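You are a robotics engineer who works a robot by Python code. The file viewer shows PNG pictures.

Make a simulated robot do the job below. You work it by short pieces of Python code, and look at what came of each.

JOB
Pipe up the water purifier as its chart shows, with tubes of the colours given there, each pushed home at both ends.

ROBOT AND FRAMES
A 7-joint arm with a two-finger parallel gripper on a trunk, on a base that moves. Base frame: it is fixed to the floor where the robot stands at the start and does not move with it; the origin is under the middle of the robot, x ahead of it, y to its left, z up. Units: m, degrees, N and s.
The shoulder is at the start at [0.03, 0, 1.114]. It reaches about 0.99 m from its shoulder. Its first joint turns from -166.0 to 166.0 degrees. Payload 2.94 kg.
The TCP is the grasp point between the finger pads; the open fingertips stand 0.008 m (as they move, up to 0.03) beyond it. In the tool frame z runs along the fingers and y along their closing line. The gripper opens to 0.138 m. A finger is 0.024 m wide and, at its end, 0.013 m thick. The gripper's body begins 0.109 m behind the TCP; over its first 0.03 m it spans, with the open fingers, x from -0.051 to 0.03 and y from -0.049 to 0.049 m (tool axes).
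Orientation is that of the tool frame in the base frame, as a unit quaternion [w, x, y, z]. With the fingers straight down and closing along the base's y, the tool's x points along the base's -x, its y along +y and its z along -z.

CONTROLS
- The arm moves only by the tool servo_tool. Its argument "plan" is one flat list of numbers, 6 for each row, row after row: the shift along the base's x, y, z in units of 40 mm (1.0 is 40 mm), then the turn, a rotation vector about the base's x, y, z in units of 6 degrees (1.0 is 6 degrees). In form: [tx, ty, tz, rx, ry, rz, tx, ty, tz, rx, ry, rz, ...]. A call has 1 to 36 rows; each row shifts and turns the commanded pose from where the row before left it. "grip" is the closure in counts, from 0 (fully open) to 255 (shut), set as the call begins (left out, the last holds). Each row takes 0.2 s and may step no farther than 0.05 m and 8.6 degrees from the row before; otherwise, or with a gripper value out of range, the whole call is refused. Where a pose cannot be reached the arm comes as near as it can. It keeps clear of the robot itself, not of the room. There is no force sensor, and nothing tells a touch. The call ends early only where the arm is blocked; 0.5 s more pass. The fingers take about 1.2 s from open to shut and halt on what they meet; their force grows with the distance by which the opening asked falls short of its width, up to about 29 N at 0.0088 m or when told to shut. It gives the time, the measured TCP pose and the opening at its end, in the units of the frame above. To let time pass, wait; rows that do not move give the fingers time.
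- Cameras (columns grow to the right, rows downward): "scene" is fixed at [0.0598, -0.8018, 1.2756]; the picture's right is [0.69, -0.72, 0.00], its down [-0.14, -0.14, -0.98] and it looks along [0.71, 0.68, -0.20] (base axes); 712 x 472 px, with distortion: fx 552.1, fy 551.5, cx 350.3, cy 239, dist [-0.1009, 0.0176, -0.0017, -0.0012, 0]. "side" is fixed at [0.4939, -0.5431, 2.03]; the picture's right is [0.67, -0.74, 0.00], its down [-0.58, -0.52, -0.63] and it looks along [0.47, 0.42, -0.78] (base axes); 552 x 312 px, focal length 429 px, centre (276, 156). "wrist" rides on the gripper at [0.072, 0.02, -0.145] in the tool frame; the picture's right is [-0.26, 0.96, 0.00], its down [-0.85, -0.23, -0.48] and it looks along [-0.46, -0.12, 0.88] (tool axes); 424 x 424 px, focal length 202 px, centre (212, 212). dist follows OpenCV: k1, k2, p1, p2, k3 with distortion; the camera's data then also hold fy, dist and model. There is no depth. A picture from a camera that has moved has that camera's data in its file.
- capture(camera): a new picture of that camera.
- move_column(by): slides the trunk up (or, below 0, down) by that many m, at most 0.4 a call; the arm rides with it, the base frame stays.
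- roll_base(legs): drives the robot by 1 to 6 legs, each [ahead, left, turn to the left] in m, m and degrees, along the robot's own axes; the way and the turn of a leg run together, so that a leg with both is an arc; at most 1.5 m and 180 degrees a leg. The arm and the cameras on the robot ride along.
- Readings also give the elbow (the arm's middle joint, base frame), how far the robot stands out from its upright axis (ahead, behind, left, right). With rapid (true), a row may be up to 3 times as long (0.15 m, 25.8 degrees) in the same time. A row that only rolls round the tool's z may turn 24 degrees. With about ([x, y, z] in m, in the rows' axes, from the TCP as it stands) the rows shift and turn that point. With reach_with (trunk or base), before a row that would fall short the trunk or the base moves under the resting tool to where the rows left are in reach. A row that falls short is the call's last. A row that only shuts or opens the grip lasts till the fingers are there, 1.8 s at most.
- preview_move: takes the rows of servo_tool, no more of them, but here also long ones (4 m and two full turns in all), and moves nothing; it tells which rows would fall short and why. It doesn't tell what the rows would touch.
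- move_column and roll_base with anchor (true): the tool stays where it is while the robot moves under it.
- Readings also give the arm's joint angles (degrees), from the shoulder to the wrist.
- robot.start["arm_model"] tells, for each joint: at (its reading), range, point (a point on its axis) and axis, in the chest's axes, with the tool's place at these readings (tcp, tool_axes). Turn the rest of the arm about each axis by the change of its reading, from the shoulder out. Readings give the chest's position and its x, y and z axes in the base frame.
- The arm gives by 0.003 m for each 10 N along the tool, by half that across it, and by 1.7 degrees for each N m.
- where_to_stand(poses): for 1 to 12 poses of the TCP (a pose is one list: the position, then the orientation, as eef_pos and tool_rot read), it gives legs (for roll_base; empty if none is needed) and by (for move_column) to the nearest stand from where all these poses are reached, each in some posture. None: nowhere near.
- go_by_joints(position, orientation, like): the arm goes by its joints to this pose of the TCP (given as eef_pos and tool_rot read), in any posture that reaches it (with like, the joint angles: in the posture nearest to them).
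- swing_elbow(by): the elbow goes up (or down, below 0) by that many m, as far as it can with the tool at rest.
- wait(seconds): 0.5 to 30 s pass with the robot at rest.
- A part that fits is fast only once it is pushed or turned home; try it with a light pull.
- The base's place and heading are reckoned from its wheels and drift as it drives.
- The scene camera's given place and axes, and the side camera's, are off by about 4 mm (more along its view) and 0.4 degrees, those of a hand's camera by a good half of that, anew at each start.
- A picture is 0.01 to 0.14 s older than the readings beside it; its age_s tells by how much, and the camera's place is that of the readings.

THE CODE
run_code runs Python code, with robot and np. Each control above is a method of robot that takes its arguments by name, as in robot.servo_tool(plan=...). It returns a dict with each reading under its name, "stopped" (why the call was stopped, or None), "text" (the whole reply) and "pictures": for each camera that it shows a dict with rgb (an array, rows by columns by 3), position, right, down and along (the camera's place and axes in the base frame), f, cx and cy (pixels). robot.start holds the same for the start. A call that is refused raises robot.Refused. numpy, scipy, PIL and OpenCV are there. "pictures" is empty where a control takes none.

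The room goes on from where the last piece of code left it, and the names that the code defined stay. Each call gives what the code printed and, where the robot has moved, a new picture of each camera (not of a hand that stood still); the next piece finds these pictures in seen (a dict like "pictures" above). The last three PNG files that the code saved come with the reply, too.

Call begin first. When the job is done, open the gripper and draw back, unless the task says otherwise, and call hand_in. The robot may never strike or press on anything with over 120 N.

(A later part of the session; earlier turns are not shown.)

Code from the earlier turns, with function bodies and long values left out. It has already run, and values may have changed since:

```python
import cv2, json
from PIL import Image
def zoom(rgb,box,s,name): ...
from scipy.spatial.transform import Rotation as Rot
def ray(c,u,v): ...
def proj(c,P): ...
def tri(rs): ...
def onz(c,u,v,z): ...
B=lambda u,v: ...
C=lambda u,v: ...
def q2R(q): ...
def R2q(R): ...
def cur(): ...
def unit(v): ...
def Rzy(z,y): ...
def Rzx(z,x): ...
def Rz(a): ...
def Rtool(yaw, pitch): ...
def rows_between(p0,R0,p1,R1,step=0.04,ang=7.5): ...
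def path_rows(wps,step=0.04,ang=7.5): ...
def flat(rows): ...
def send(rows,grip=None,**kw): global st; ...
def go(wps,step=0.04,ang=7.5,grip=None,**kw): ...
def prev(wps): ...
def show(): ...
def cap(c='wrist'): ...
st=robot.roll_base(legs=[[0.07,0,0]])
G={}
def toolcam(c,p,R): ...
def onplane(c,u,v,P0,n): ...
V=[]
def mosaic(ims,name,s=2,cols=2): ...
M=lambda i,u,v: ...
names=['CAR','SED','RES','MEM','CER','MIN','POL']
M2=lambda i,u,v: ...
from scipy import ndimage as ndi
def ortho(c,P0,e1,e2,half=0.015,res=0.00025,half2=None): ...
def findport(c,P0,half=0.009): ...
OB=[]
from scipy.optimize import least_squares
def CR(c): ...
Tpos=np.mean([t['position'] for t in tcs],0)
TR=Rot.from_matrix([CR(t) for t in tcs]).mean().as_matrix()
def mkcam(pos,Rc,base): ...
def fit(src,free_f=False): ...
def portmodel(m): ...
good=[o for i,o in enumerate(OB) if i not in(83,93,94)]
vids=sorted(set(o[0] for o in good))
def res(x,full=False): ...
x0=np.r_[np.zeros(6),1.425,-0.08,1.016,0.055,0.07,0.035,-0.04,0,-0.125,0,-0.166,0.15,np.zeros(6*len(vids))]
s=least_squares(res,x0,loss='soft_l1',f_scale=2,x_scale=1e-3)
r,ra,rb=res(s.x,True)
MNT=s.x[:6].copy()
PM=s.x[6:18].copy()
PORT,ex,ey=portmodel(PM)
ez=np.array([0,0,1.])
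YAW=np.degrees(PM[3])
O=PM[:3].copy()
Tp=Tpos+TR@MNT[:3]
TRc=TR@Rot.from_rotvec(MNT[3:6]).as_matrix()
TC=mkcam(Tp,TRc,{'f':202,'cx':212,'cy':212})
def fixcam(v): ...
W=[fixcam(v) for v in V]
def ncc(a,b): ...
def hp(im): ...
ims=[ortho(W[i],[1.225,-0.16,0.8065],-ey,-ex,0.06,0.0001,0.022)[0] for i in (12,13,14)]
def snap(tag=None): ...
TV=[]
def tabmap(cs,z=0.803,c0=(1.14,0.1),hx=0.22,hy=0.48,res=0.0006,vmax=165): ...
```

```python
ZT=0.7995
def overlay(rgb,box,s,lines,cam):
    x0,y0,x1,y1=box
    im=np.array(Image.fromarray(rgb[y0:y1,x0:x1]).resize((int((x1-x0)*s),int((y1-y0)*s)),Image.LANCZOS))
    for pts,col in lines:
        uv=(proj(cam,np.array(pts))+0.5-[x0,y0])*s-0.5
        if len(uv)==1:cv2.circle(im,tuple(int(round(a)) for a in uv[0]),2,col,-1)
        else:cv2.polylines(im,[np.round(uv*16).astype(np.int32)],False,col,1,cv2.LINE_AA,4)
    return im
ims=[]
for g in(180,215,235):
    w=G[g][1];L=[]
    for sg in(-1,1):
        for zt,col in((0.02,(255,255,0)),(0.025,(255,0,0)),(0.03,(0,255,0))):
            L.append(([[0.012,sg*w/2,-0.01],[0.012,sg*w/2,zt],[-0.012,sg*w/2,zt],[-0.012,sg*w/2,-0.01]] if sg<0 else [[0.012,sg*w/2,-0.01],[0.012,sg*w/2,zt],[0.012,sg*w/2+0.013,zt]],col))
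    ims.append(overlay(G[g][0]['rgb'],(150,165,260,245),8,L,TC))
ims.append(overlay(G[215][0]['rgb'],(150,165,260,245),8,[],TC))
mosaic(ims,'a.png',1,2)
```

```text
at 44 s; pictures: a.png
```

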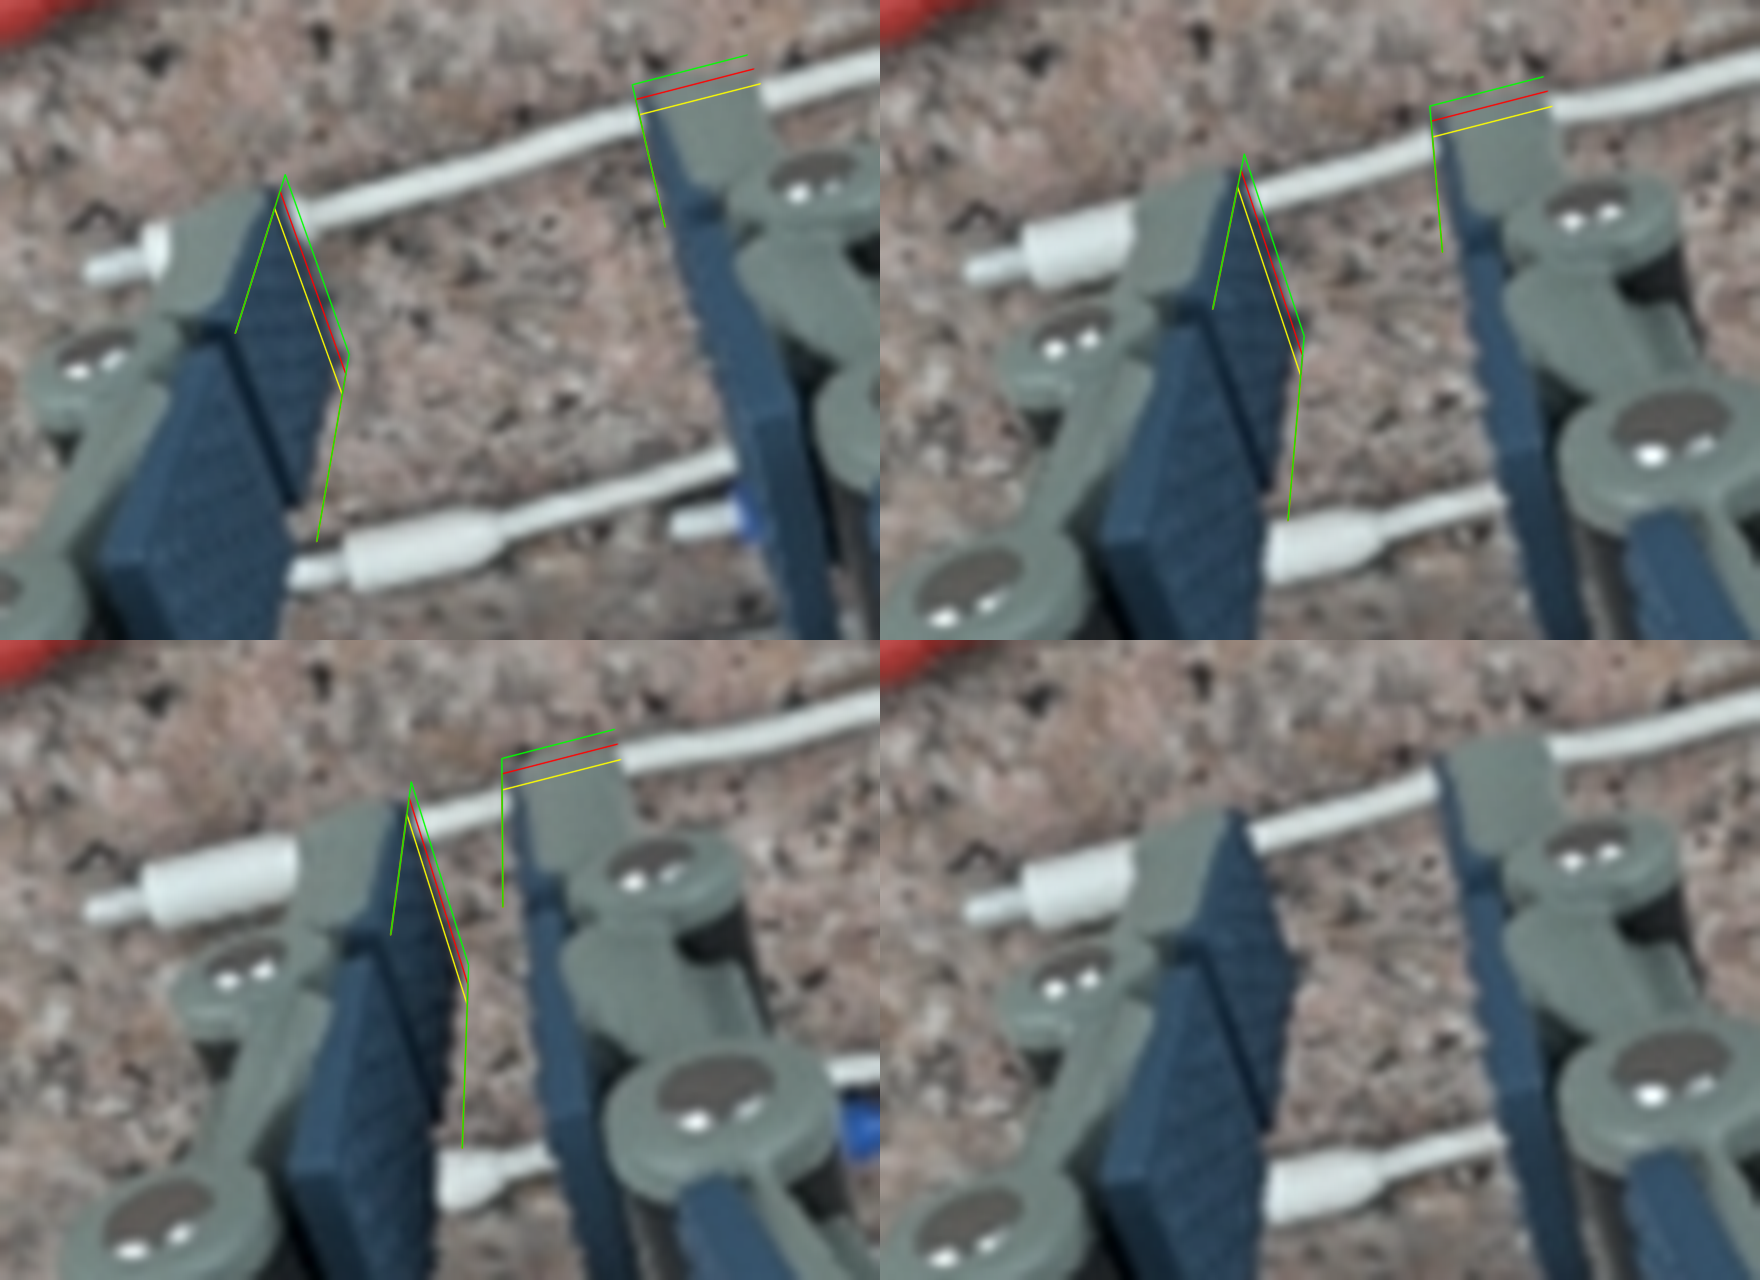

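```python
from scipy.optimize import minimize
RS,RP=0.0065,0.0032
def contour(cpos,tip,h,parts='all'):
    # h: unit vector from sleeve toward tip. returns list of 3D polylines of the silhouette
    vd=unit(tip-h*0.02-cpos);n=unit(np.cross(h,vd));m=np.cross(n,h)  # m ~ away from camera
    L=[]
    for sg in(1,-1):
        L.append(np.array([tip-h*s_+sg*n*RP for s_ in np.linspace(0.003,0.011,6)]))
        L.append(np.array([tip-h*s_+sg*n*RS for s_ in np.linspace(0.016,0.039,12)]))
        L.append(np.array([tip-h*s_+sg*n*(RS-(s_-0.040)/0.007*0.0027) for s_ in np.linspace(0.041,0.046,3)]))
    k=-np.sign(vd@h) if abs(vd@h)>1e-3 else -1   # side of rim that makes the outline
    for sg in(1,-1):
        L.append(np.array([tip-h*0.014+RS*(sg*n*np.cos(a)+k*m*np.sin(a)) for a in np.linspace(0.25,0.9,4)]))
    L.append(np.array([tip+0.0022*(n*np.cos(a)+k*m*np.sin(a)) for a in np.linspace(0.5,np.pi-0.5,6)]))
    return L
def prep(c,sig=0.6):
    if 'sm' not in c: c['sm']=[ndi.spline_filter(ndi.gaussian_filter(c['rgb'][...,i].astype(float),sig)) for i in range(3)]
    return c['sm']
def escore(c,tip,h,cam=None,d=0.7):
    cam=c if cam is None else cam
    sm=prep(c);U=[];N=[]
    for l in contour(np.array(cam['position']),tip,h):
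        uv=proj(cam,l);t=np.gradient(uv,axis=0);t/=np.linalg.norm(t,axis=1,keepdims=True)+1e-9
        U.append(uv);N.append(t[:,::-1]*[1,-1])
    wts=np.concatenate([np.full(len(u),w) for u,w in zip(U,[1,1,1,1,1,1,2,2,2])])
    U=np.vstack(U);N=np.vstack(N)
    Q=np.vstack([U+d*N,U-d*N])
    val=np.stack([ndi.map_coordinates(s_,[Q[:,1],Q[:,0]],order=3,prefilter=False,mode='nearest') for s_ in sm],1)
    g=np.linalg.norm(val[:len(U)]-val[len(U):],axis=1)
    return (np.sqrt(g+4)*wts).sum()/wts.sum()
def hdir(az,el=0): az,el=np.radians([az,el]);return np.array([np.cos(az)*np.cos(el),np.sin(az)*np.cos(el),np.sin(el)])
def fit_table(c,tip0,az0,z=None,rng=0.005):
    z=ZT+RS if z is None else z
    h=hdir(az0);n=np.cross(ez,h);mid0=np.array([tip0[0],tip0[1],z])-h*0.025
    def f(x,d=0.7):
        hh=hdir(az0+x[2]*2);return -escore(c,mid0+h*x[0]*1e-3+n*x[1]*1e-3+hh*0.025,hh,d=d)
    gr=np.arange(-rng*1e3,rng*1e3+.1,1.25)
    best=sorted([(f([a,b,e],1.3),a,b,e) for a in gr for b in gr for e in(-3,0,3)])[:3]
    rs=[minimize(f,b[1:],method='Nelder-Mead',options=dict(xatol=0.02,fatol=1e-4,initial_simplex=np.vstack([b[1:],b[1:]+0.6*np.eye(3)]))) for b in best]
    r_=min(rs,key=lambda q:q.fun);x=r_.x;az=az0+2*x[2]
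    return mid0+h*x[0]*1e-3+n*x[1]*1e-3+hdir(az)*0.025,az,-r_.fun
def plugview(c,tip,h,cam=None,half=40,s=5,extra=[],draw=True):
    cam=c if cam is None else cam
    u,v=np.round(proj(cam,tip-h*0.02)[0]).astype(int);H,Wd=c['rgb'].shape[:2]
    u=int(np.clip(u,half,Wd-half));v=int(np.clip(v,half,H-half))
    return overlay(c['rgb'],(u-half,v-half,u+half,v+half),s,([(l,(255,0,255)) for l in contour(np.array(cam['position']),tip,h)] if draw else [])+extra,cam)
ZF=0.0255
def pickpose(tip,h,th=45,sc_=0.034,hh=0.0058,up=ez):
    # finger's rear corner lies sc_ behind the tip and hh past the plug's axis
    t=np.radians(th);u=unit(up-h*(up@h))
    R=Rzx(np.sin(t)*h-np.cos(t)*u,np.cos(t)*h+np.sin(t)*u)
    corner=tip-h*sc_-u*hh
    return corner-R@np.array([-0.012,0,ZF]),R
tip=np.array([1.2395,-0.2205,ZT+RS]);az=-88
pp,Rp=pickpose(tip,hdir(az))
wps=[([1.15,0.0,0.98],Rtool(45,105)),(pp+[0,0,0.1],Rp),(pp+[0,0,0.03],Rp)]
print(prev(wps))
go(wps,grip=208);show()
c=snap();tip,az,q=fit_table(c,tip,az);print(tip,az,q)
Image.fromarray(plugview(c,tip,hdir(az))).save('a.png')
```

```text
every row is in reach
t 48.7 pos [1.2345, -0.1763, 0.8551] q [0.268, 0.663, -0.642, 0.275] w 0.025 J [9.2, 63.0, 37.2, 82.1, -77.8, 84.0, -36.5] elbow [1.0023, -0.1531, 1.2537]
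[ 1.2378 -0.2174  0.806 ] -86.29653044737888 9.056709877474571
at 49 s; pictures: scene, wrist, side, a.png
```

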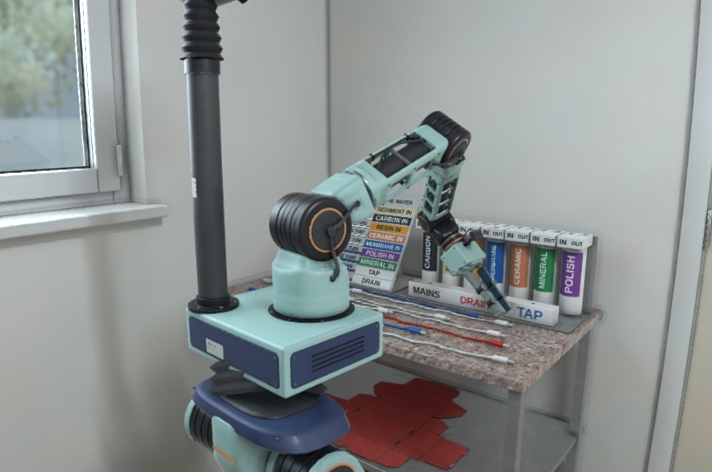

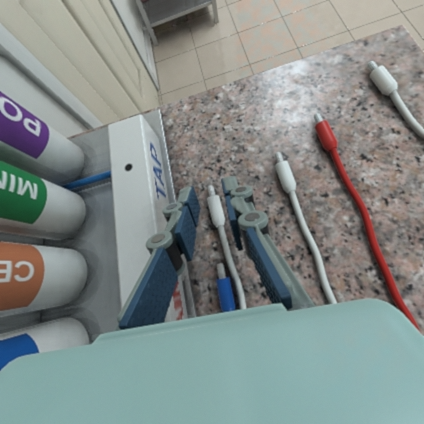

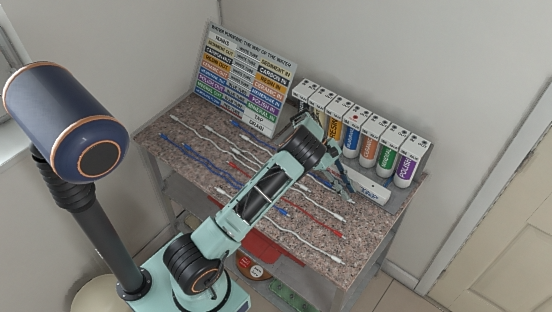

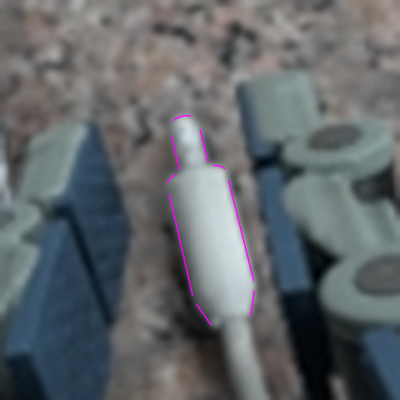

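```python
K=np.array([[202,0,212],[0,202,212],[0,0,1.]])
def gray(c):return cv2.cvtColor(c['rgb'],cv2.COLOR_RGB2GRAY)
def vo(ref,c):
    # pose of c relative to ref's table plane, by texture
    g0,g1=gray(ref),gray(c)
    Rc=CR(ref);uu,vv=np.meshgrid(np.arange(424),np.arange(424))
    D=np.stack([(uu-212)/202,(vv-212)/202,np.ones_like(uu)],-1)@Rc.T
    P=ref['position']+D*((ZT-ref['position'][2])/np.minimum(D[...,2],-1e-3))[...,None]
    rel=(P-O)@np.stack([ex,ey],1)
    m=(rel[...,0]<-0.165)&(rel[...,0]>-0.42)&(rel[...,1]>-0.26)&(rel[...,1]<0.65)&(vv<290)&~((abs(uu-215)<20+np.maximum(vv-150,0)*0.6)&(vv>160))
    p0=cv2.goodFeaturesToTrack(g0,400,0.02,5,mask=m.astype(np.uint8))[:,0]
    X=np.array([onz(ref,u,v,ZT) for u,v in p0]);p1=proj(c,X).astype(np.float32)
    p1,ok,_=cv2.calcOpticalFlowPyrLK(g0,g1,p0,p1,winSize=(11,11),maxLevel=1,flags=cv2.OPTFLOW_USE_INITIAL_FLOW)
    ok=ok[:,0]>0;X,p1=X[ok],p1[ok]
    def cam(x):return mkcam(c['position']+x[:3],Rot.from_rotvec(x[3:]).as_matrix()@CR(c),c)
    s_=least_squares(lambda x:(proj(cam(x),X)-p1).ravel(),np.zeros(6),loss='cauchy',f_scale=0.15,x_scale=1e-3)
    o=cam(s_.x);o['R']=CR(o)@TRc.T;o['p']=o['position']-o['R']@Tp;o['err']=np.median(abs(s_.fun));return o
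def rel(d,rv=(0,0,0),n=1,grip=None,hold=0,**kw):
    return send([list(np.array(d)/n/0.04)+list(np.array(rv)/n/6)]*n+[[0]*6]*hold,grip,**kw)
pp,Rp=pickpose(tip,hdir(az))
go([(pp+[0,0,0.006],Rp)],step=0.01)
ref=snap();cz=lambda c:(c['p']+c['R']@[-0.012,0,ZF])
print(cz(ref)-[0,0,ZT])
for i in range(7):
    rel([0,0,-0.001]);c=snap();o=vo(ref,c)
    print(i,cz(c)[2]-ZT,(cz(o)-cz(ref))*1000,o['err'],st['gripper_width'])
```

```text
[ 1.2376 -0.183   0.009 ]
0 0.0074646089035733665 [-0.526   0.2467 -0.3586] 0.28973909210166937 0.025
1 0.006100505447135585 [-0.5063  0.2523 -1.4485] 0.19813896018324328 0.025
2 0.005516142578418259 [ 0.1132 -0.3435 -2.5213] 0.06227298422973604 0.025
3 0.00416098191605907 [-0.2987  0.1069 -3.5268] 0.02841609722761973 0.025
4 0.003916301850323767 [-0.5799  0.2226 -4.6805] 0.09028624343000047 0.025
5 0.003888488569194992 [-0.4666  0.3652 -4.664 ] 0.13450207519485957 0.025
6 0.0031560298733982473 [-0.5074  0.3566 -4.7785] 0.11605004088255555 0.025
at 53 s; pictures: scene, wrist, side
```

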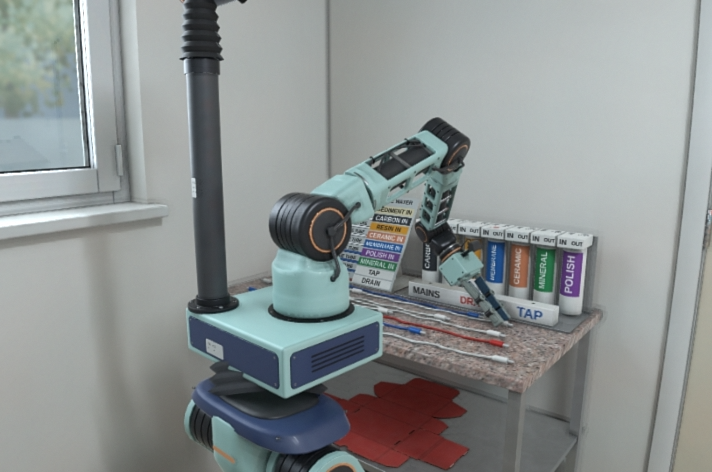

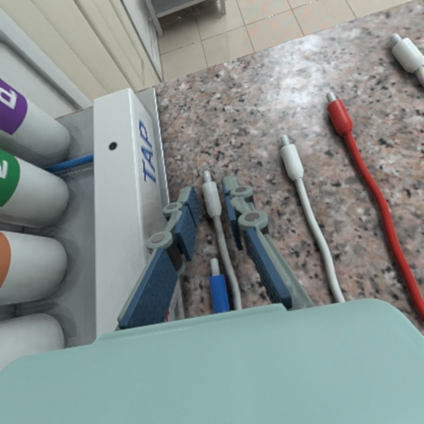

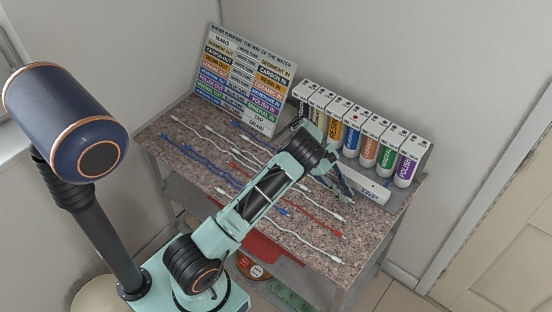

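```python
ZF=0.030
for i in range(4):
    rel([0,0,0.001]);c=snap();o=vo(ref,c)
    print(i,cz(c)[2]-ZT,(cz(o)-cz(ref))*1000,o['err'],st['eef_pos'])
for d in([0,0,0],[0,0,0],[0,0.001,0],[0,-0.001,0],[0.001,0,0],[-0.001,0,0]):
    rel(d);c=snap();o=vo(ref,c)
    print(d,cz(c)[2]-ZT,(cz(o)-cz(ref))*1000,o['err'],st['eef_pos'])
```

```text
0 -4.864422935269008e-05 [-0.5052  0.2954 -4.8288] 0.02999525747458165 [1.236, -0.173, 0.8293]
1 5.735646451487941e-05 [-0.5198  0.3777 -4.7289] 0.16018275077595945 [1.236, -0.173, 0.8294]
2 0.0015283980261071584 [-0.5347  0.5608 -4.0504] 0.03268372818072862 [1.2362, -0.1731, 0.8313]
3 0.0021435341805193797 [ 0.0051 -0.0296 -2.9833] 0.0354648593512934 [1.2377, -0.1741, 0.8313]
[0, 0, 0] 0.002146250709173958 [ 0.0461 -0.2693 -2.8193] 0.031055199618634788 [1.2377, -0.1742, 0.8313]
[0, 0, 0] 0.002149266321156862 [ 0.063  -0.2329 -2.8315] 0.039629999584462894 [1.2377, -0.1741, 0.8313]
[0, 0.001, 0] 0.003979741046574614 [-0.56    0.551  -2.4997] 0.030615435848069694 [1.236, -0.1743, 0.8334]
[0, -0.001, 0] 0.0035026093761179045 [-0.0392  0.2843 -2.0998] 0.0650042320092723 [1.2371, -0.1733, 0.8327]
[0.001, 0, 0] 0.003441570431873986 [ 0.1409 -0.2375 -2.2573] 0.09564496639079323 [1.2371, -0.1734, 0.8326]
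[-0.001, 0, 0] 0.003442953504310009 [ 0.1233 -0.1178 -2.2212] 0.11919211849914291 [1.2371, -0.1734, 0.8326]
at 57 s; pictures: scene, wrist, side
```

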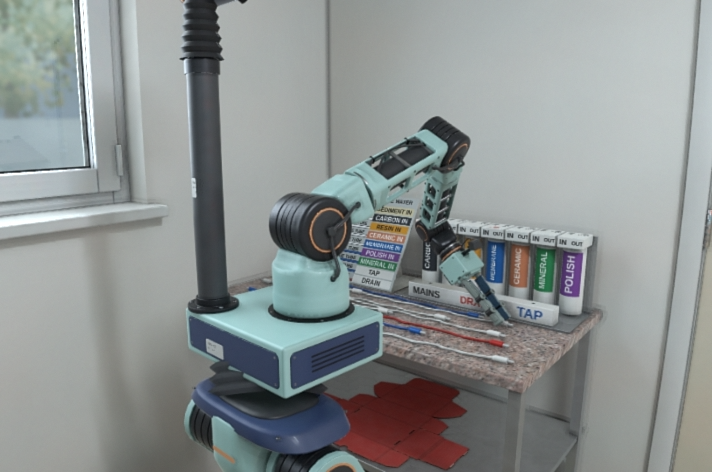

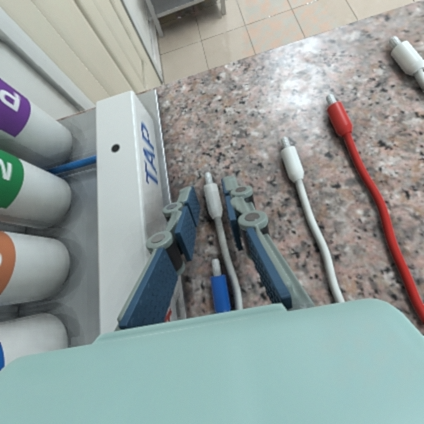

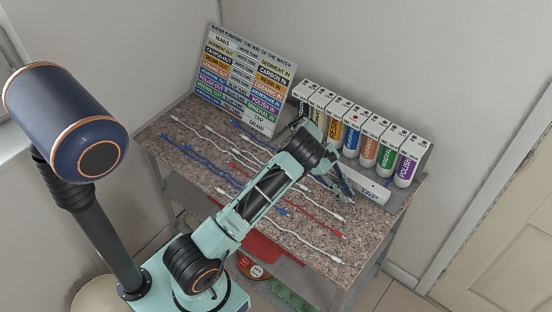

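```python
def gofrom(c,p1,R1,step=0.01,ang=3,grip=None):
    return send(rows_between(c['p'],c['R'],p1,R1,step,ang),grip)
tip,az,q=fit_table(o,tip,az,rng=0.0025);print(tip,az,q)
pp,Rp=pickpose(tip,hdir(az),hh=0.006)
print(pp-o['p'])
gofrom(o,pp,Rp)
c=snap();o=vo(ref,c);print('corner rel',(cz(o)-cz(ref))*1000)
tip,az,q=fit_table(o,tip,az,rng=0.00125)
tt=o['R'].T@(tip-o['p']);ht=o['R'].T@hdir(az);print('tool frame',tt,ht)
i0=plugview(o,tip,hdir(az))
rel([0,0,0],grip=255,hold=2);c1=snap();o1=vo(ref,c1);print(st['gripper_width'],(cz(o1)-cz(ref))*1000)
i1=plugview(c1,tt,ht,TC)
rel([0,0,0.02],n=3);c2=snap();print(st['gripper_width'])
i2=plugview(c2,tt,ht,TC)
mosaic([i0,i1,i2],'a.png',1,3)
```

```text
[ 1.2396 -0.2183  0.806 ] -85.95121039600531 9.010518500472458
[-0.0007  0.002  -0.0031]
corner rel [-1.0781  1.2577 -4.7577]
tool frame [ 0.0157 -0.0005  0.0497] [ 0.7115 -0.0002  0.7027]
0.0135 [-1.7469  2.3182 -5.5292]
0.0135
at 60 s; pictures: scene, wrist, side, a.png
```

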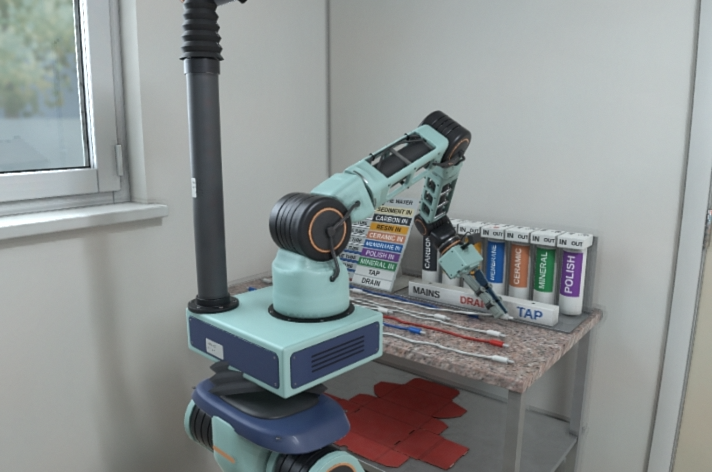

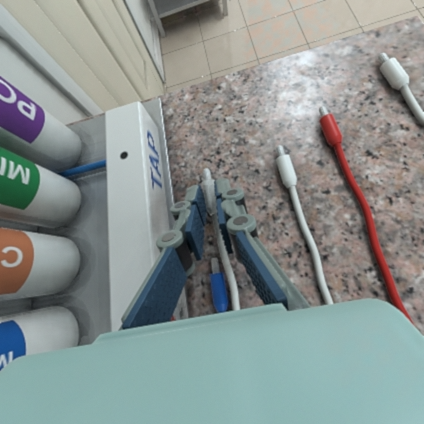

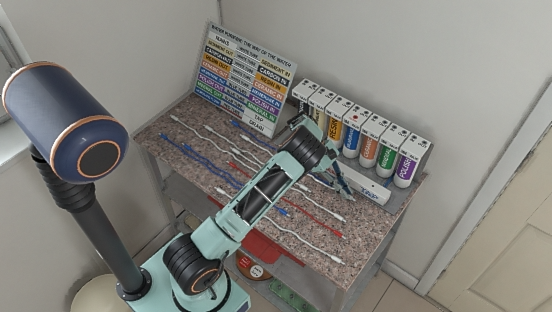

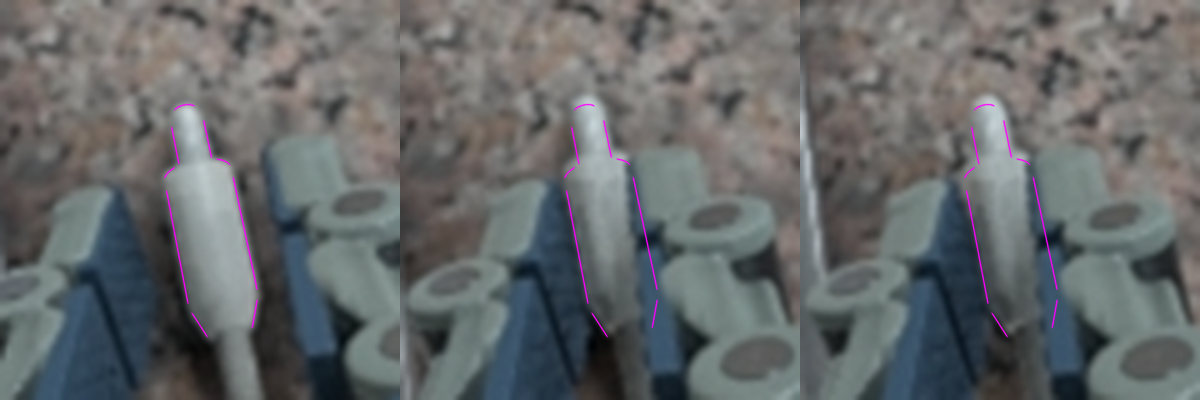

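```python
def escore(c,tip,h,cam=None,d=0.7,wl=(1,1,1,1,1,1,2,2,2)):
    cam=c if cam is None else cam
    sm=prep(c);U=[];N=[]
    for l in contour(np.array(cam['position']),tip,h):
        uv=proj(cam,l);t=np.gradient(uv,axis=0);t/=np.linalg.norm(t,axis=1,keepdims=True)+1e-9
        U.append(uv);N.append(t[:,::-1]*[1,-1])
    wts=np.concatenate([np.full(len(u),w) for u,w in zip(U,wl)])
    U=np.vstack(U);N=np.vstack(N)
    Q=np.vstack([U+d*N,U-d*N])
    val=np.stack([ndi.map_coordinates(s_,[Q[:,1],Q[:,0]],order=3,prefilter=False,mode='nearest') for s_ in sm],1)
    g=np.linalg.norm(val[:len(U)]-val[len(U):],axis=1)
    return (np.sqrt(g+4)*wts).sum()/wts.sum()
def fit_hand(c,t0,h0,rng=2,quiet=False):
    # slide along the axis and sideways (tool y); the depth across the axis is kept
    L=contour(Tp,t0,h0);rightfirst=proj(TC,L[1])[0,0]>proj(TC,L[4])[0,0]
    wl=(2,0,0,2,0.7,0.7,1,2,3) if rightfirst else (2,0.7,0.7,2,0,0,2,1,3)
    Y=np.array([0,1.,0])
    def pose(x):
        h=unit(h0+Y*x[2]*0.03);return t0+h0*x[0]*1e-3+Y*x[1]*1e-3,h
    f=lambda x,d=0.7:-escore(c,*pose(x),TC,d,wl)+0.05*x[2]**2
    best=min([(f([a,b,0],1.1),a,b,0) for a in np.arange(-rng,rng+.1,0.5) for b in(-1,-.5,0,.5,1)])
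    r_=minimize(f,best[1:],method='Nelder-Mead',options=dict(xatol=0.02,fatol=1e-4,initial_simplex=np.vstack([best[1:],best[1:]+0.4*np.eye(3)])))
    if not quiet:print('hand fit',r_.x,-r_.fun)
    return pose(r_.x)
t1=o1['R'].T@(tip-o1['p']);h1=o1['R'].T@hdir(az);print(t1,h1)
TT,HT=fit_hand(c1,t1,h1);print(TT,HT);TT,HT=fit_hand(c2,TT,HT);print(TT,HT)
p,R=cur()
go([(p+[-0.01,0.04,0.12],Rtool(94,135)),([1.21,-0.05,1.05],Rtool(94,100))],step=0.03,ang=5);show()
c3=snap();fit_hand(c3,TT,HT)
mosaic([plugview(c2,TT,HT,TC),plugview(c3,TT,HT,TC)],'a.png',1,2)
```

```text
[ 0.0169 -0.001   0.05  ] [0.7094 0.0009 0.7048]
hand fit [0.2456 1.2352 0.5961] 8.220090324396939
[0.0171 0.0002 0.0502] [0.7093 0.0188 0.7046]
hand fit [0.0229 0.0329 0.1346] 7.746269124443323
[0.0171 0.0002 0.0502] [0.7092 0.0228 0.7046]
t 63.3 pos [1.21, -0.0506, 1.0489] q [0.062, 0.731, -0.677, 0.062] w 0.0135 J [24.2, 44.6, 62.7, 79.8, -47.6, 85.0, -55.0] elbow [0.9222, -0.2004, 1.3583]
hand fit [-0.0115 -0.1825 -0.3078] 8.211438897465875
at 63 s; pictures: scene, wrist, side, a.png
```

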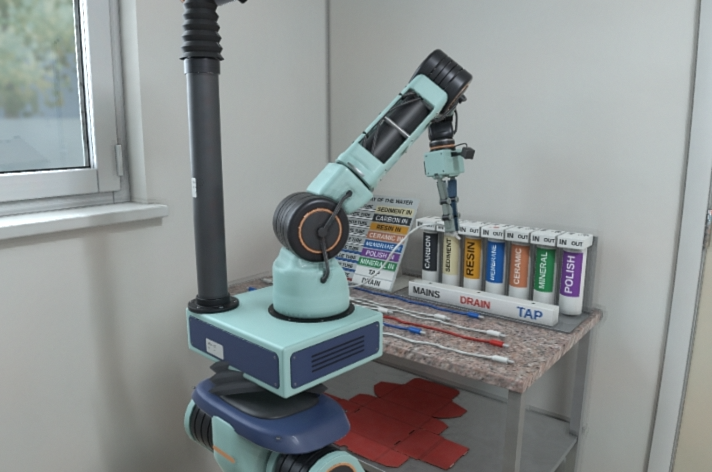

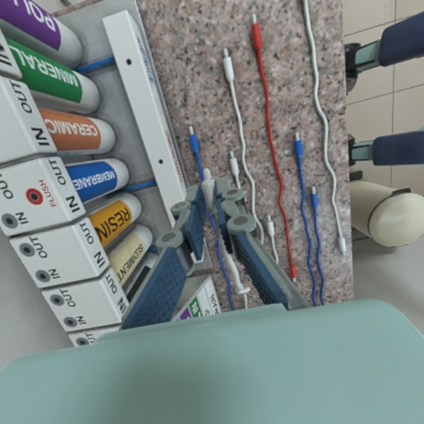

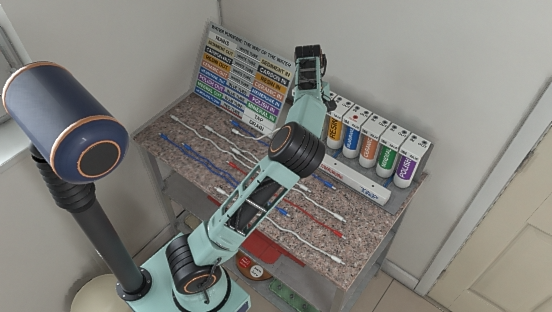

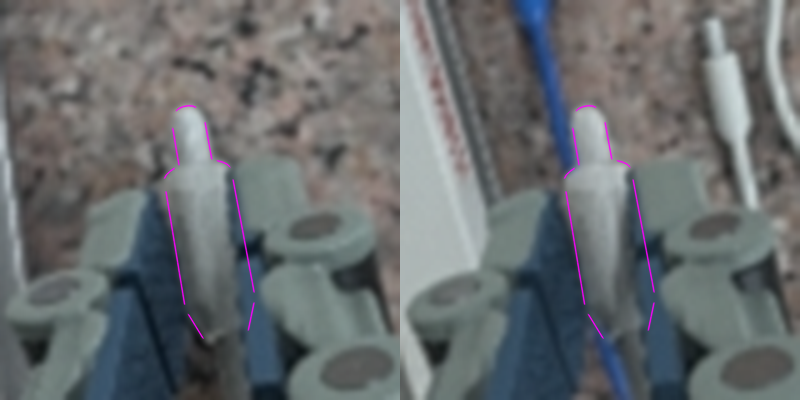

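```python
def ext(name='b.png',sb=(350,130,630,370),db=(230,20,450,240),new=False):
    a=(cap('scene') if new else seen['scene'])['rgb'];b=(cap('side') if new else seen['side'])['rgb']
    Hh=720
    A=Image.fromarray(a[sb[1]:sb[3],sb[0]:sb[2]]);A=A.resize((int(A.width*Hh/A.height),Hh),Image.LANCZOS)
    Bq=Image.fromarray(b[db[1]:db[3],db[0]:db[2]]);Bq=Bq.resize((int(Bq.width*Hh/Bq.height),Hh),Image.LANCZOS)
    Image.fromarray(np.hstack([np.array(A),np.array(Bq)])).save(name)
ext(sb=(320,130,600,370),db=(190,20,410,240))
```

```text
at 63 s; pictures: b.png
```

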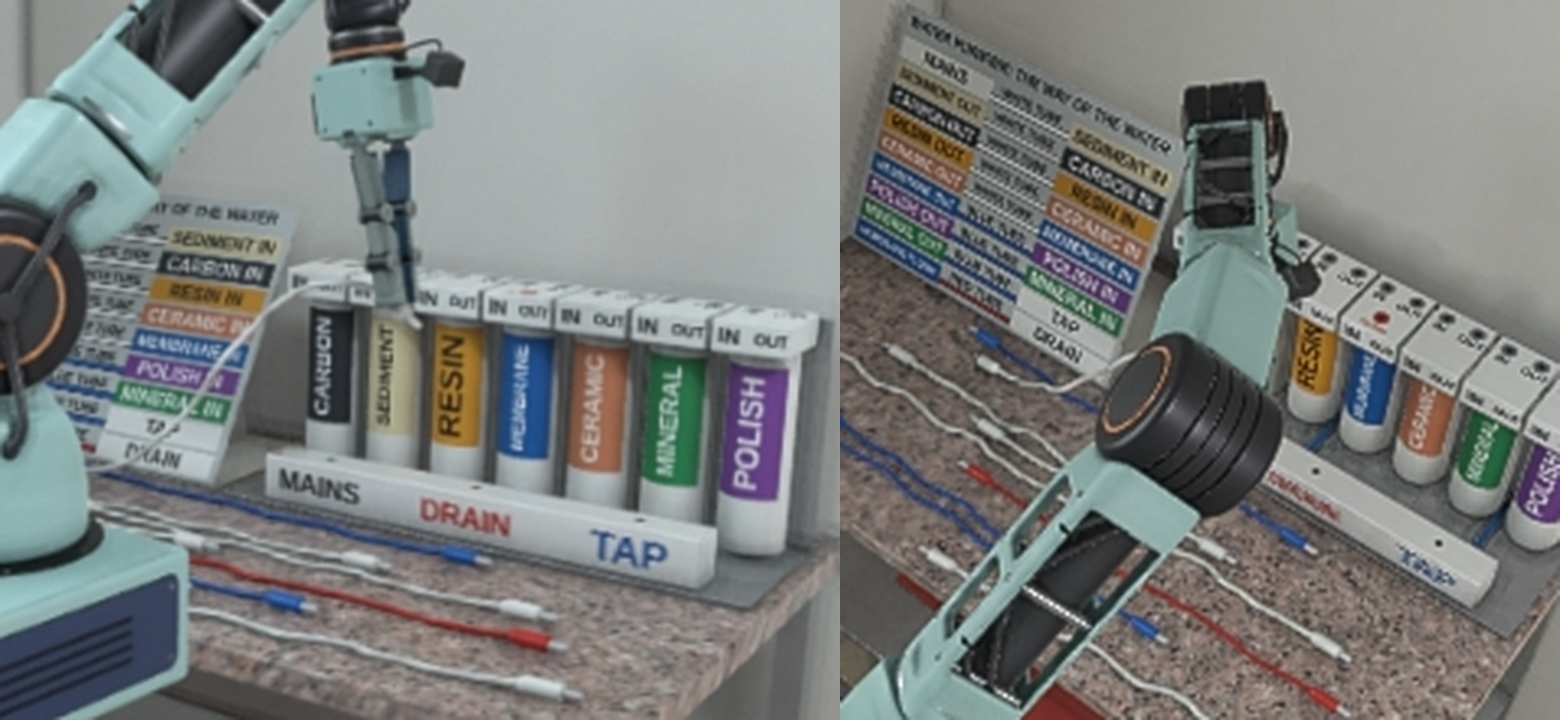

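```python
def inspose(tipw,yaw=None,TT_=None,HT_=None):
    # tool pose that holds the plug vertical with its tip at tipw
    t=TT if TT_ is None else TT_;h=HT if HT_ is None else HT_
    yaw=YAW if yaw is None else yaw
    Y=unit(np.array([0,1.,0])-h*h[1]);A=np.stack([np.cross(Y,h),Y,h],1)
    R=Rtool(yaw,90)@A.T
    return np.array(tipw)-R@t,R
HT=unit([HT[0],0.005,HT[2]])
P=PORT['CER_IN']
p1,R1=inspose(P+[0,0,0.035]-ex*0.2)
wps=[([1.21,-0.1,1.08],Rtool(50,70)),(p1,R1)]
print(prev(wps));go(wps,step=0.025,ang=4);show()
ext(new=True)
```

```text
every row is in reach
t 70.2 pos [1.2061, -0.1419, 1.0978] q [0.385, -0.026, 0.922, 0.008] w 0.0135 J [77.5, 6.8, 76.0, 125.2, -8.5, 8.1, -0.2] elbow [0.7103, -0.1617, 1.4701]
at 71 s; pictures: scene, wrist, side, b.png
```

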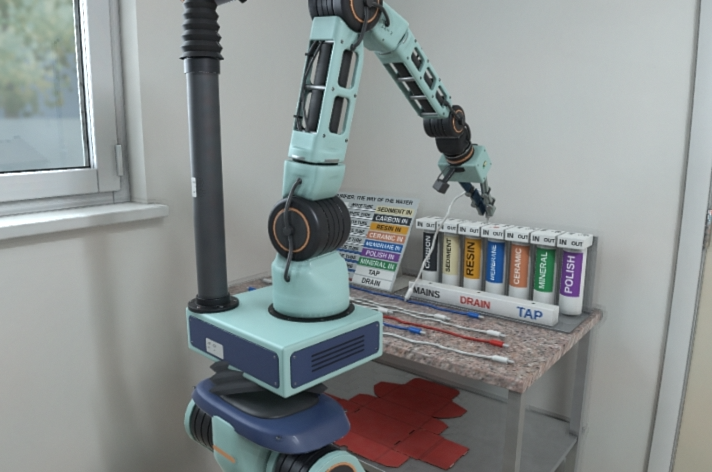

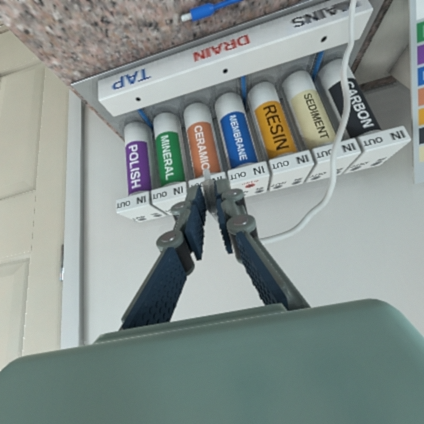

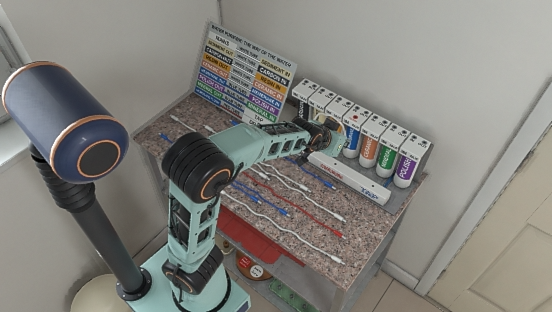

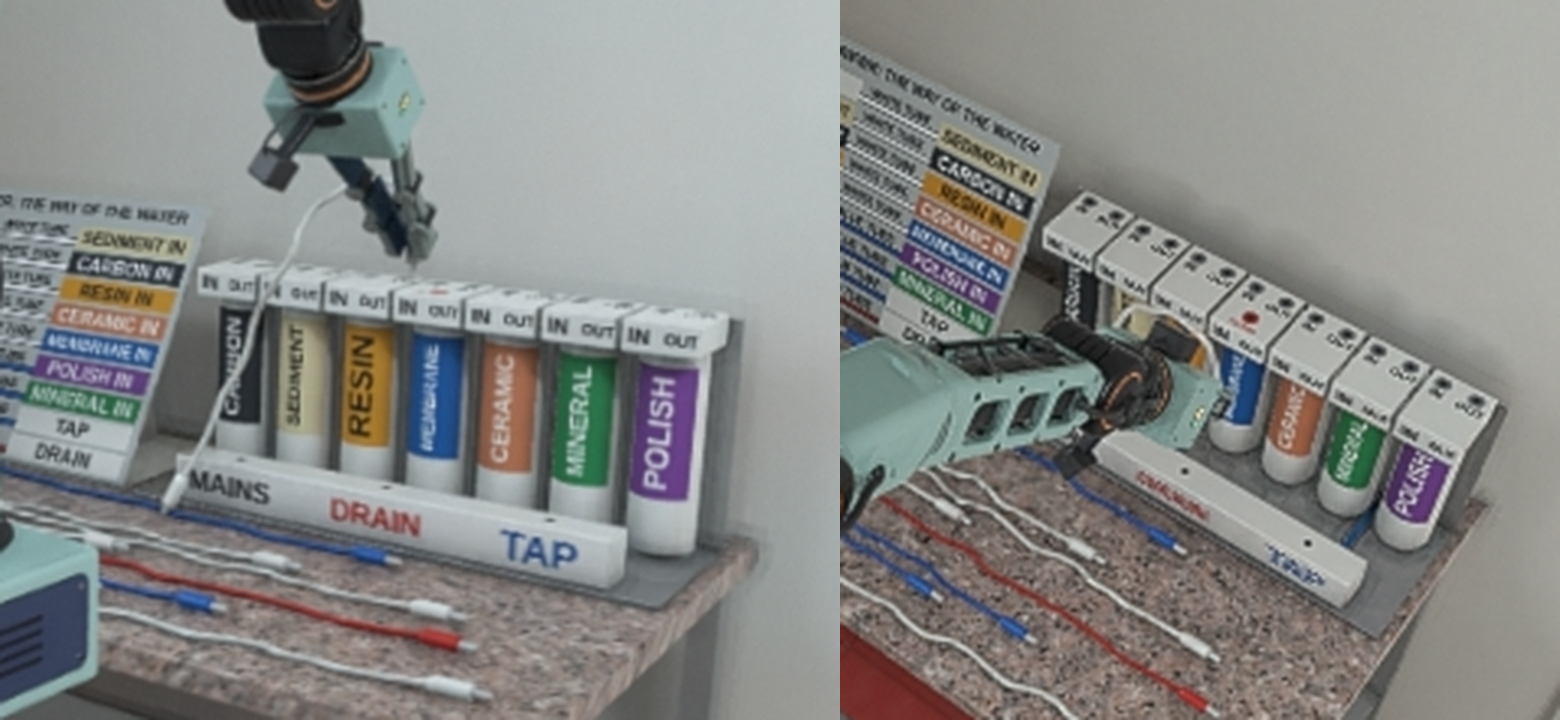

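```python
def portpnp(c,skip=(),verbose=False):
    # refine camera pose on the visible port rings
    cam=c
    for it in range(2):
        X=[];U=[];ks=[]
        for k,P0 in PORT.items():
            if k in skip:continue
            d=unit(P0-cam['position'])
            if d[2]>-0.28:continue
            f=findport(cam,P0,half=0.008)
            if f is None:continue
            if f[2]>18 and 20<f[3]<62 and f[4]<0.3*f[2] and np.linalg.norm(f[1]-P0)<0.0045:
                X.append(P0);U.append(f[0]);ks.append(k)
        if not X:print('no ports');return c
        X=np.array(X);U=np.array(U)
        def mk(x):
            R=Rot.from_rotvec(x[3:]).as_matrix()@c['R'];p=c['p']+x[:3]
            o=mkcam(p+R@Tp,R@TRc,c);o['p'],o['R']=p,R;return o
        s_=least_squares(lambda x:np.r_[(proj(mk(x),X)-U).ravel()/0.12,x[:3]/0.0008,x[3:]/0.0015],np.zeros(6),loss='soft_l1',x_scale=1e-3)
        cam=mk(s_.x)
    if verbose:print('pnp',len(ks),s_.x[:3]*1000,'res',np.median(abs(s_.fun[:-6]))*0.12)
    return cam
def tipw(c):return c['p']+c['R']@TT
def pf(v):return np.array([v@ex,v@ey,v[2]])*1000
def circle(P0,r,n=24):return [P0+r*(ex*np.cos(a)+ey*np.sin(a)) for a in np.linspace(0,2*np.pi,n)]
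def insview(c,P,half=32,s=7,draw=True):
    t=tipw(c)
    return plugview(c,t+[0,0,-0.012],c['R']@HT,None,half,s,draw=False,extra=([(l,(255,0,255)) for l in contour(c['position'],t,c['R']@HT)]+[(circle(P,0.0085),(255,255,0))]) if draw else [])
p1,R1=inspose(P+[0,0,0.035]);p2,_=inspose(P+[0,0,0.012])
go([(p1,R1),(p2,R1)],step=0.015);show()
c=portpnp(snap(),skip=['CER_IN'],verbose=True);fit_hand(c,TT,HT)
print(pf(tipw(c)-P),c['R']@HT)
mosaic([insview(c,P),insview(c,P,draw=False)],'a.png',1,2)
ext(new=True)
```

```text
t 78.0 pos [1.4037, -0.132, 1.0762] q [0.383, -0.026, 0.923, 0.01] w 0.0135 J [23.9, 35.3, 32.0, 86.1, -37.4, 20.4, 22.3] elbow [0.8907, -0.1945, 1.392]
pnp 10 [ 0.5487 -0.1208  0.1555] res 0.0312654397743799
hand fit [-0.7257 -1.0466 -0.181 ] 4.624359810680964
[-1.5768 -0.3496 13.3419] [-0.0028  0.0026 -1.    ]
at 78 s; pictures: scene, wrist, side, a.png, b.png
```

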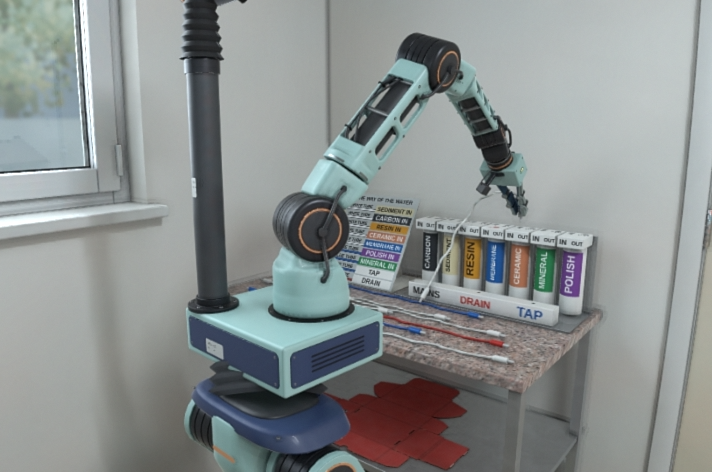

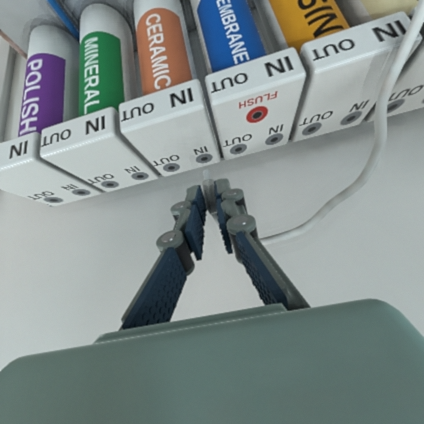

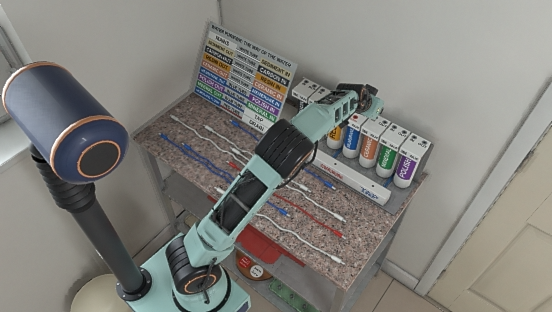

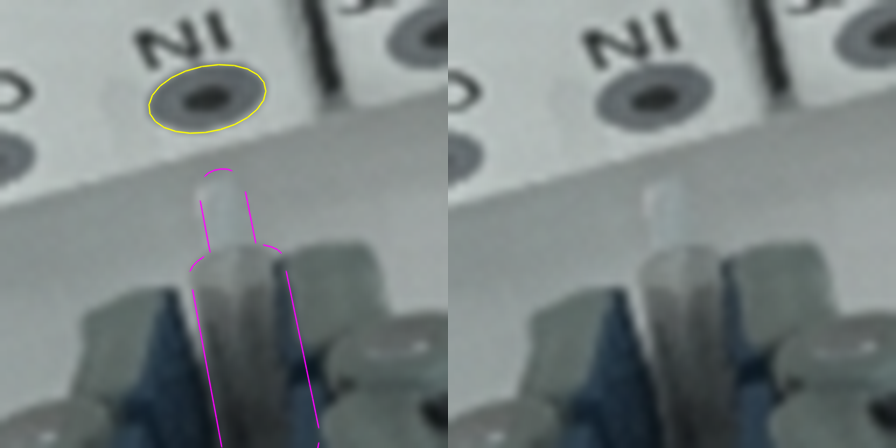

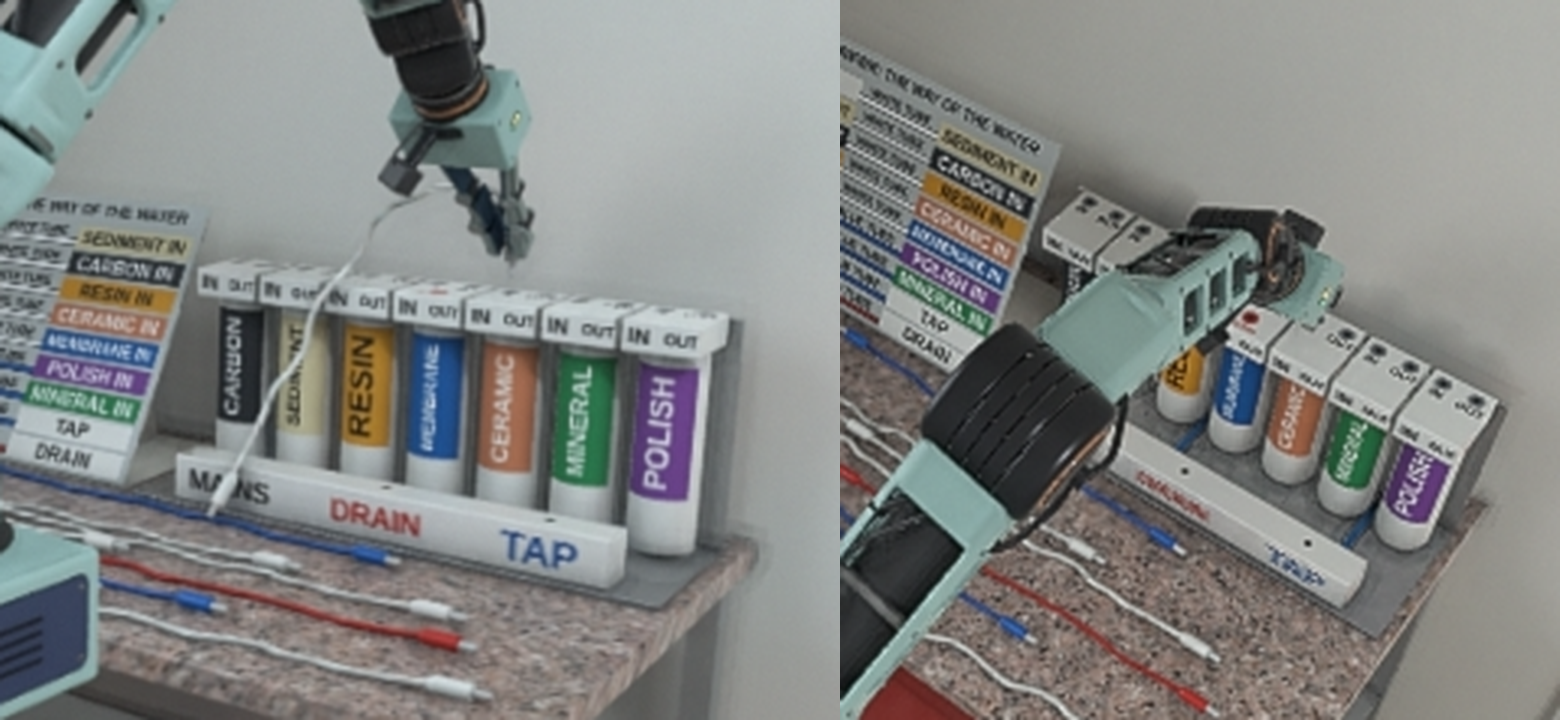

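```python
def vec(a):return (ex*a[0]+ey*a[1]+ez*a[2])*1e-3
ims=[]
rel(vec([1.2,0.6,-10]),n=3)
c=portpnp(snap(),skip=['CER_IN'],verbose=True);print(pf(tipw(c)-P));ims+=[insview(c,P,26),insview(c,P,26,draw=False)]
rel(vec([0,0,-3]),n=2)
c=portpnp(snap(),skip=['CER_IN'],verbose=True);print(pf(tipw(c)-P));ims+=[insview(c,P,26,draw=False)]
rel(vec([0,0,-3]),n=2)
c=portpnp(snap(),skip=['CER_IN'],verbose=True);print(pf(tipw(c)-P));ims+=[insview(c,P,26,draw=False)]
mosaic(ims,'a.png',1,4)
```

```text
pnp 10 [-0.7773  0.8655  0.0343] res 0.021588502753289163
[ 0.4028 -1.2102  4.0623]
pnp 10 [-0.8072  0.4347  0.3656] res 0.028365656511354587
[ 0.6372 -0.1852  0.8006]
pnp 10 [-0.4149  0.9083 -0.0262] res 0.019755088207944027
[ 0.7295 -0.2232 -1.7257]
at 81 s; pictures: scene, wrist, side, a.png
```

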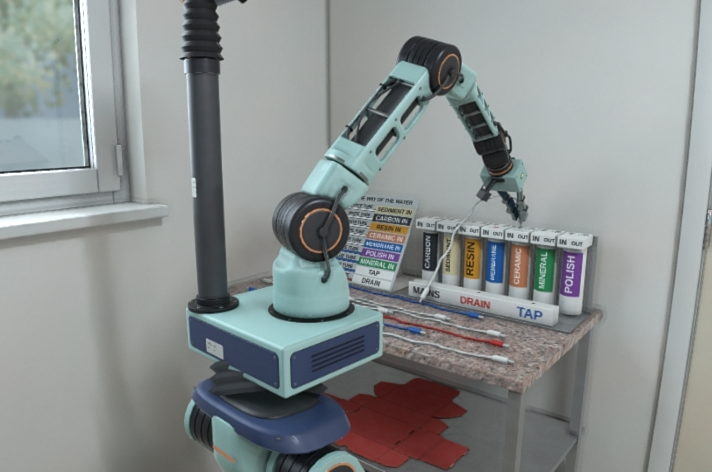

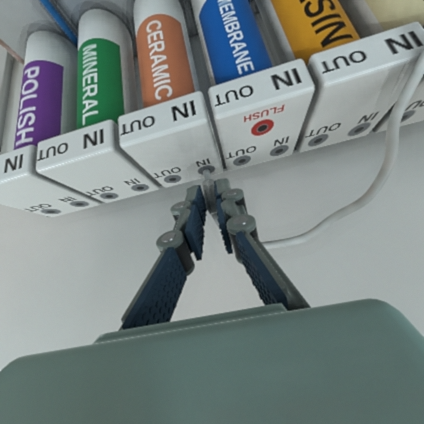

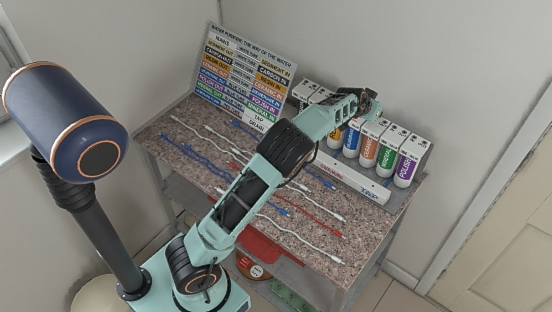

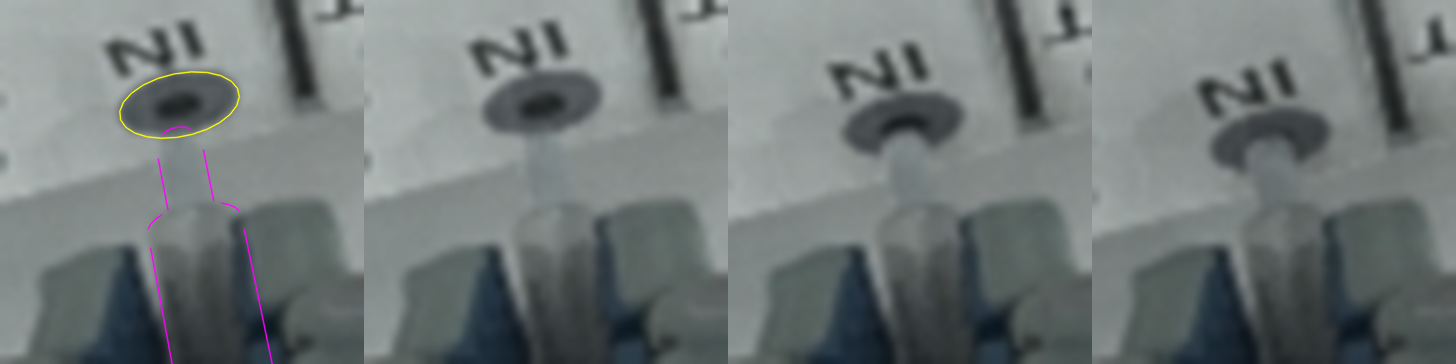

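```python
ims=[]
for i in range(5):
    rel(vec([0,0,-3]),n=2)
    c=portpnp(snap(),skip=['CER_IN']);print(pf(tipw(c)-P),c['R']@HT,st['gripper_width']);ims+=[insview(c,P,26,draw=False)]
mosaic(ims,'a.png',1,5)
```

```text
[ 0.782   0.3435 -3.8983] [-0.0002  0.0043 -1.    ] 0.0135
[ 0.6808  0.3691 -6.3308] [ 0.0032  0.0037 -1.    ] 0.0135
[ 0.674   0.3248 -8.402 ] [ 0.004  0.004 -1.   ] 0.0135
[ 0.6843  0.3569 -9.3713] [ 0.0075  0.0029 -1.    ] 0.0135
[  0.6914   0.3388 -10.0305] [ 0.0087  0.0042 -1.    ] 0.0135
at 85 s; pictures: scene, wrist, side, a.png
```

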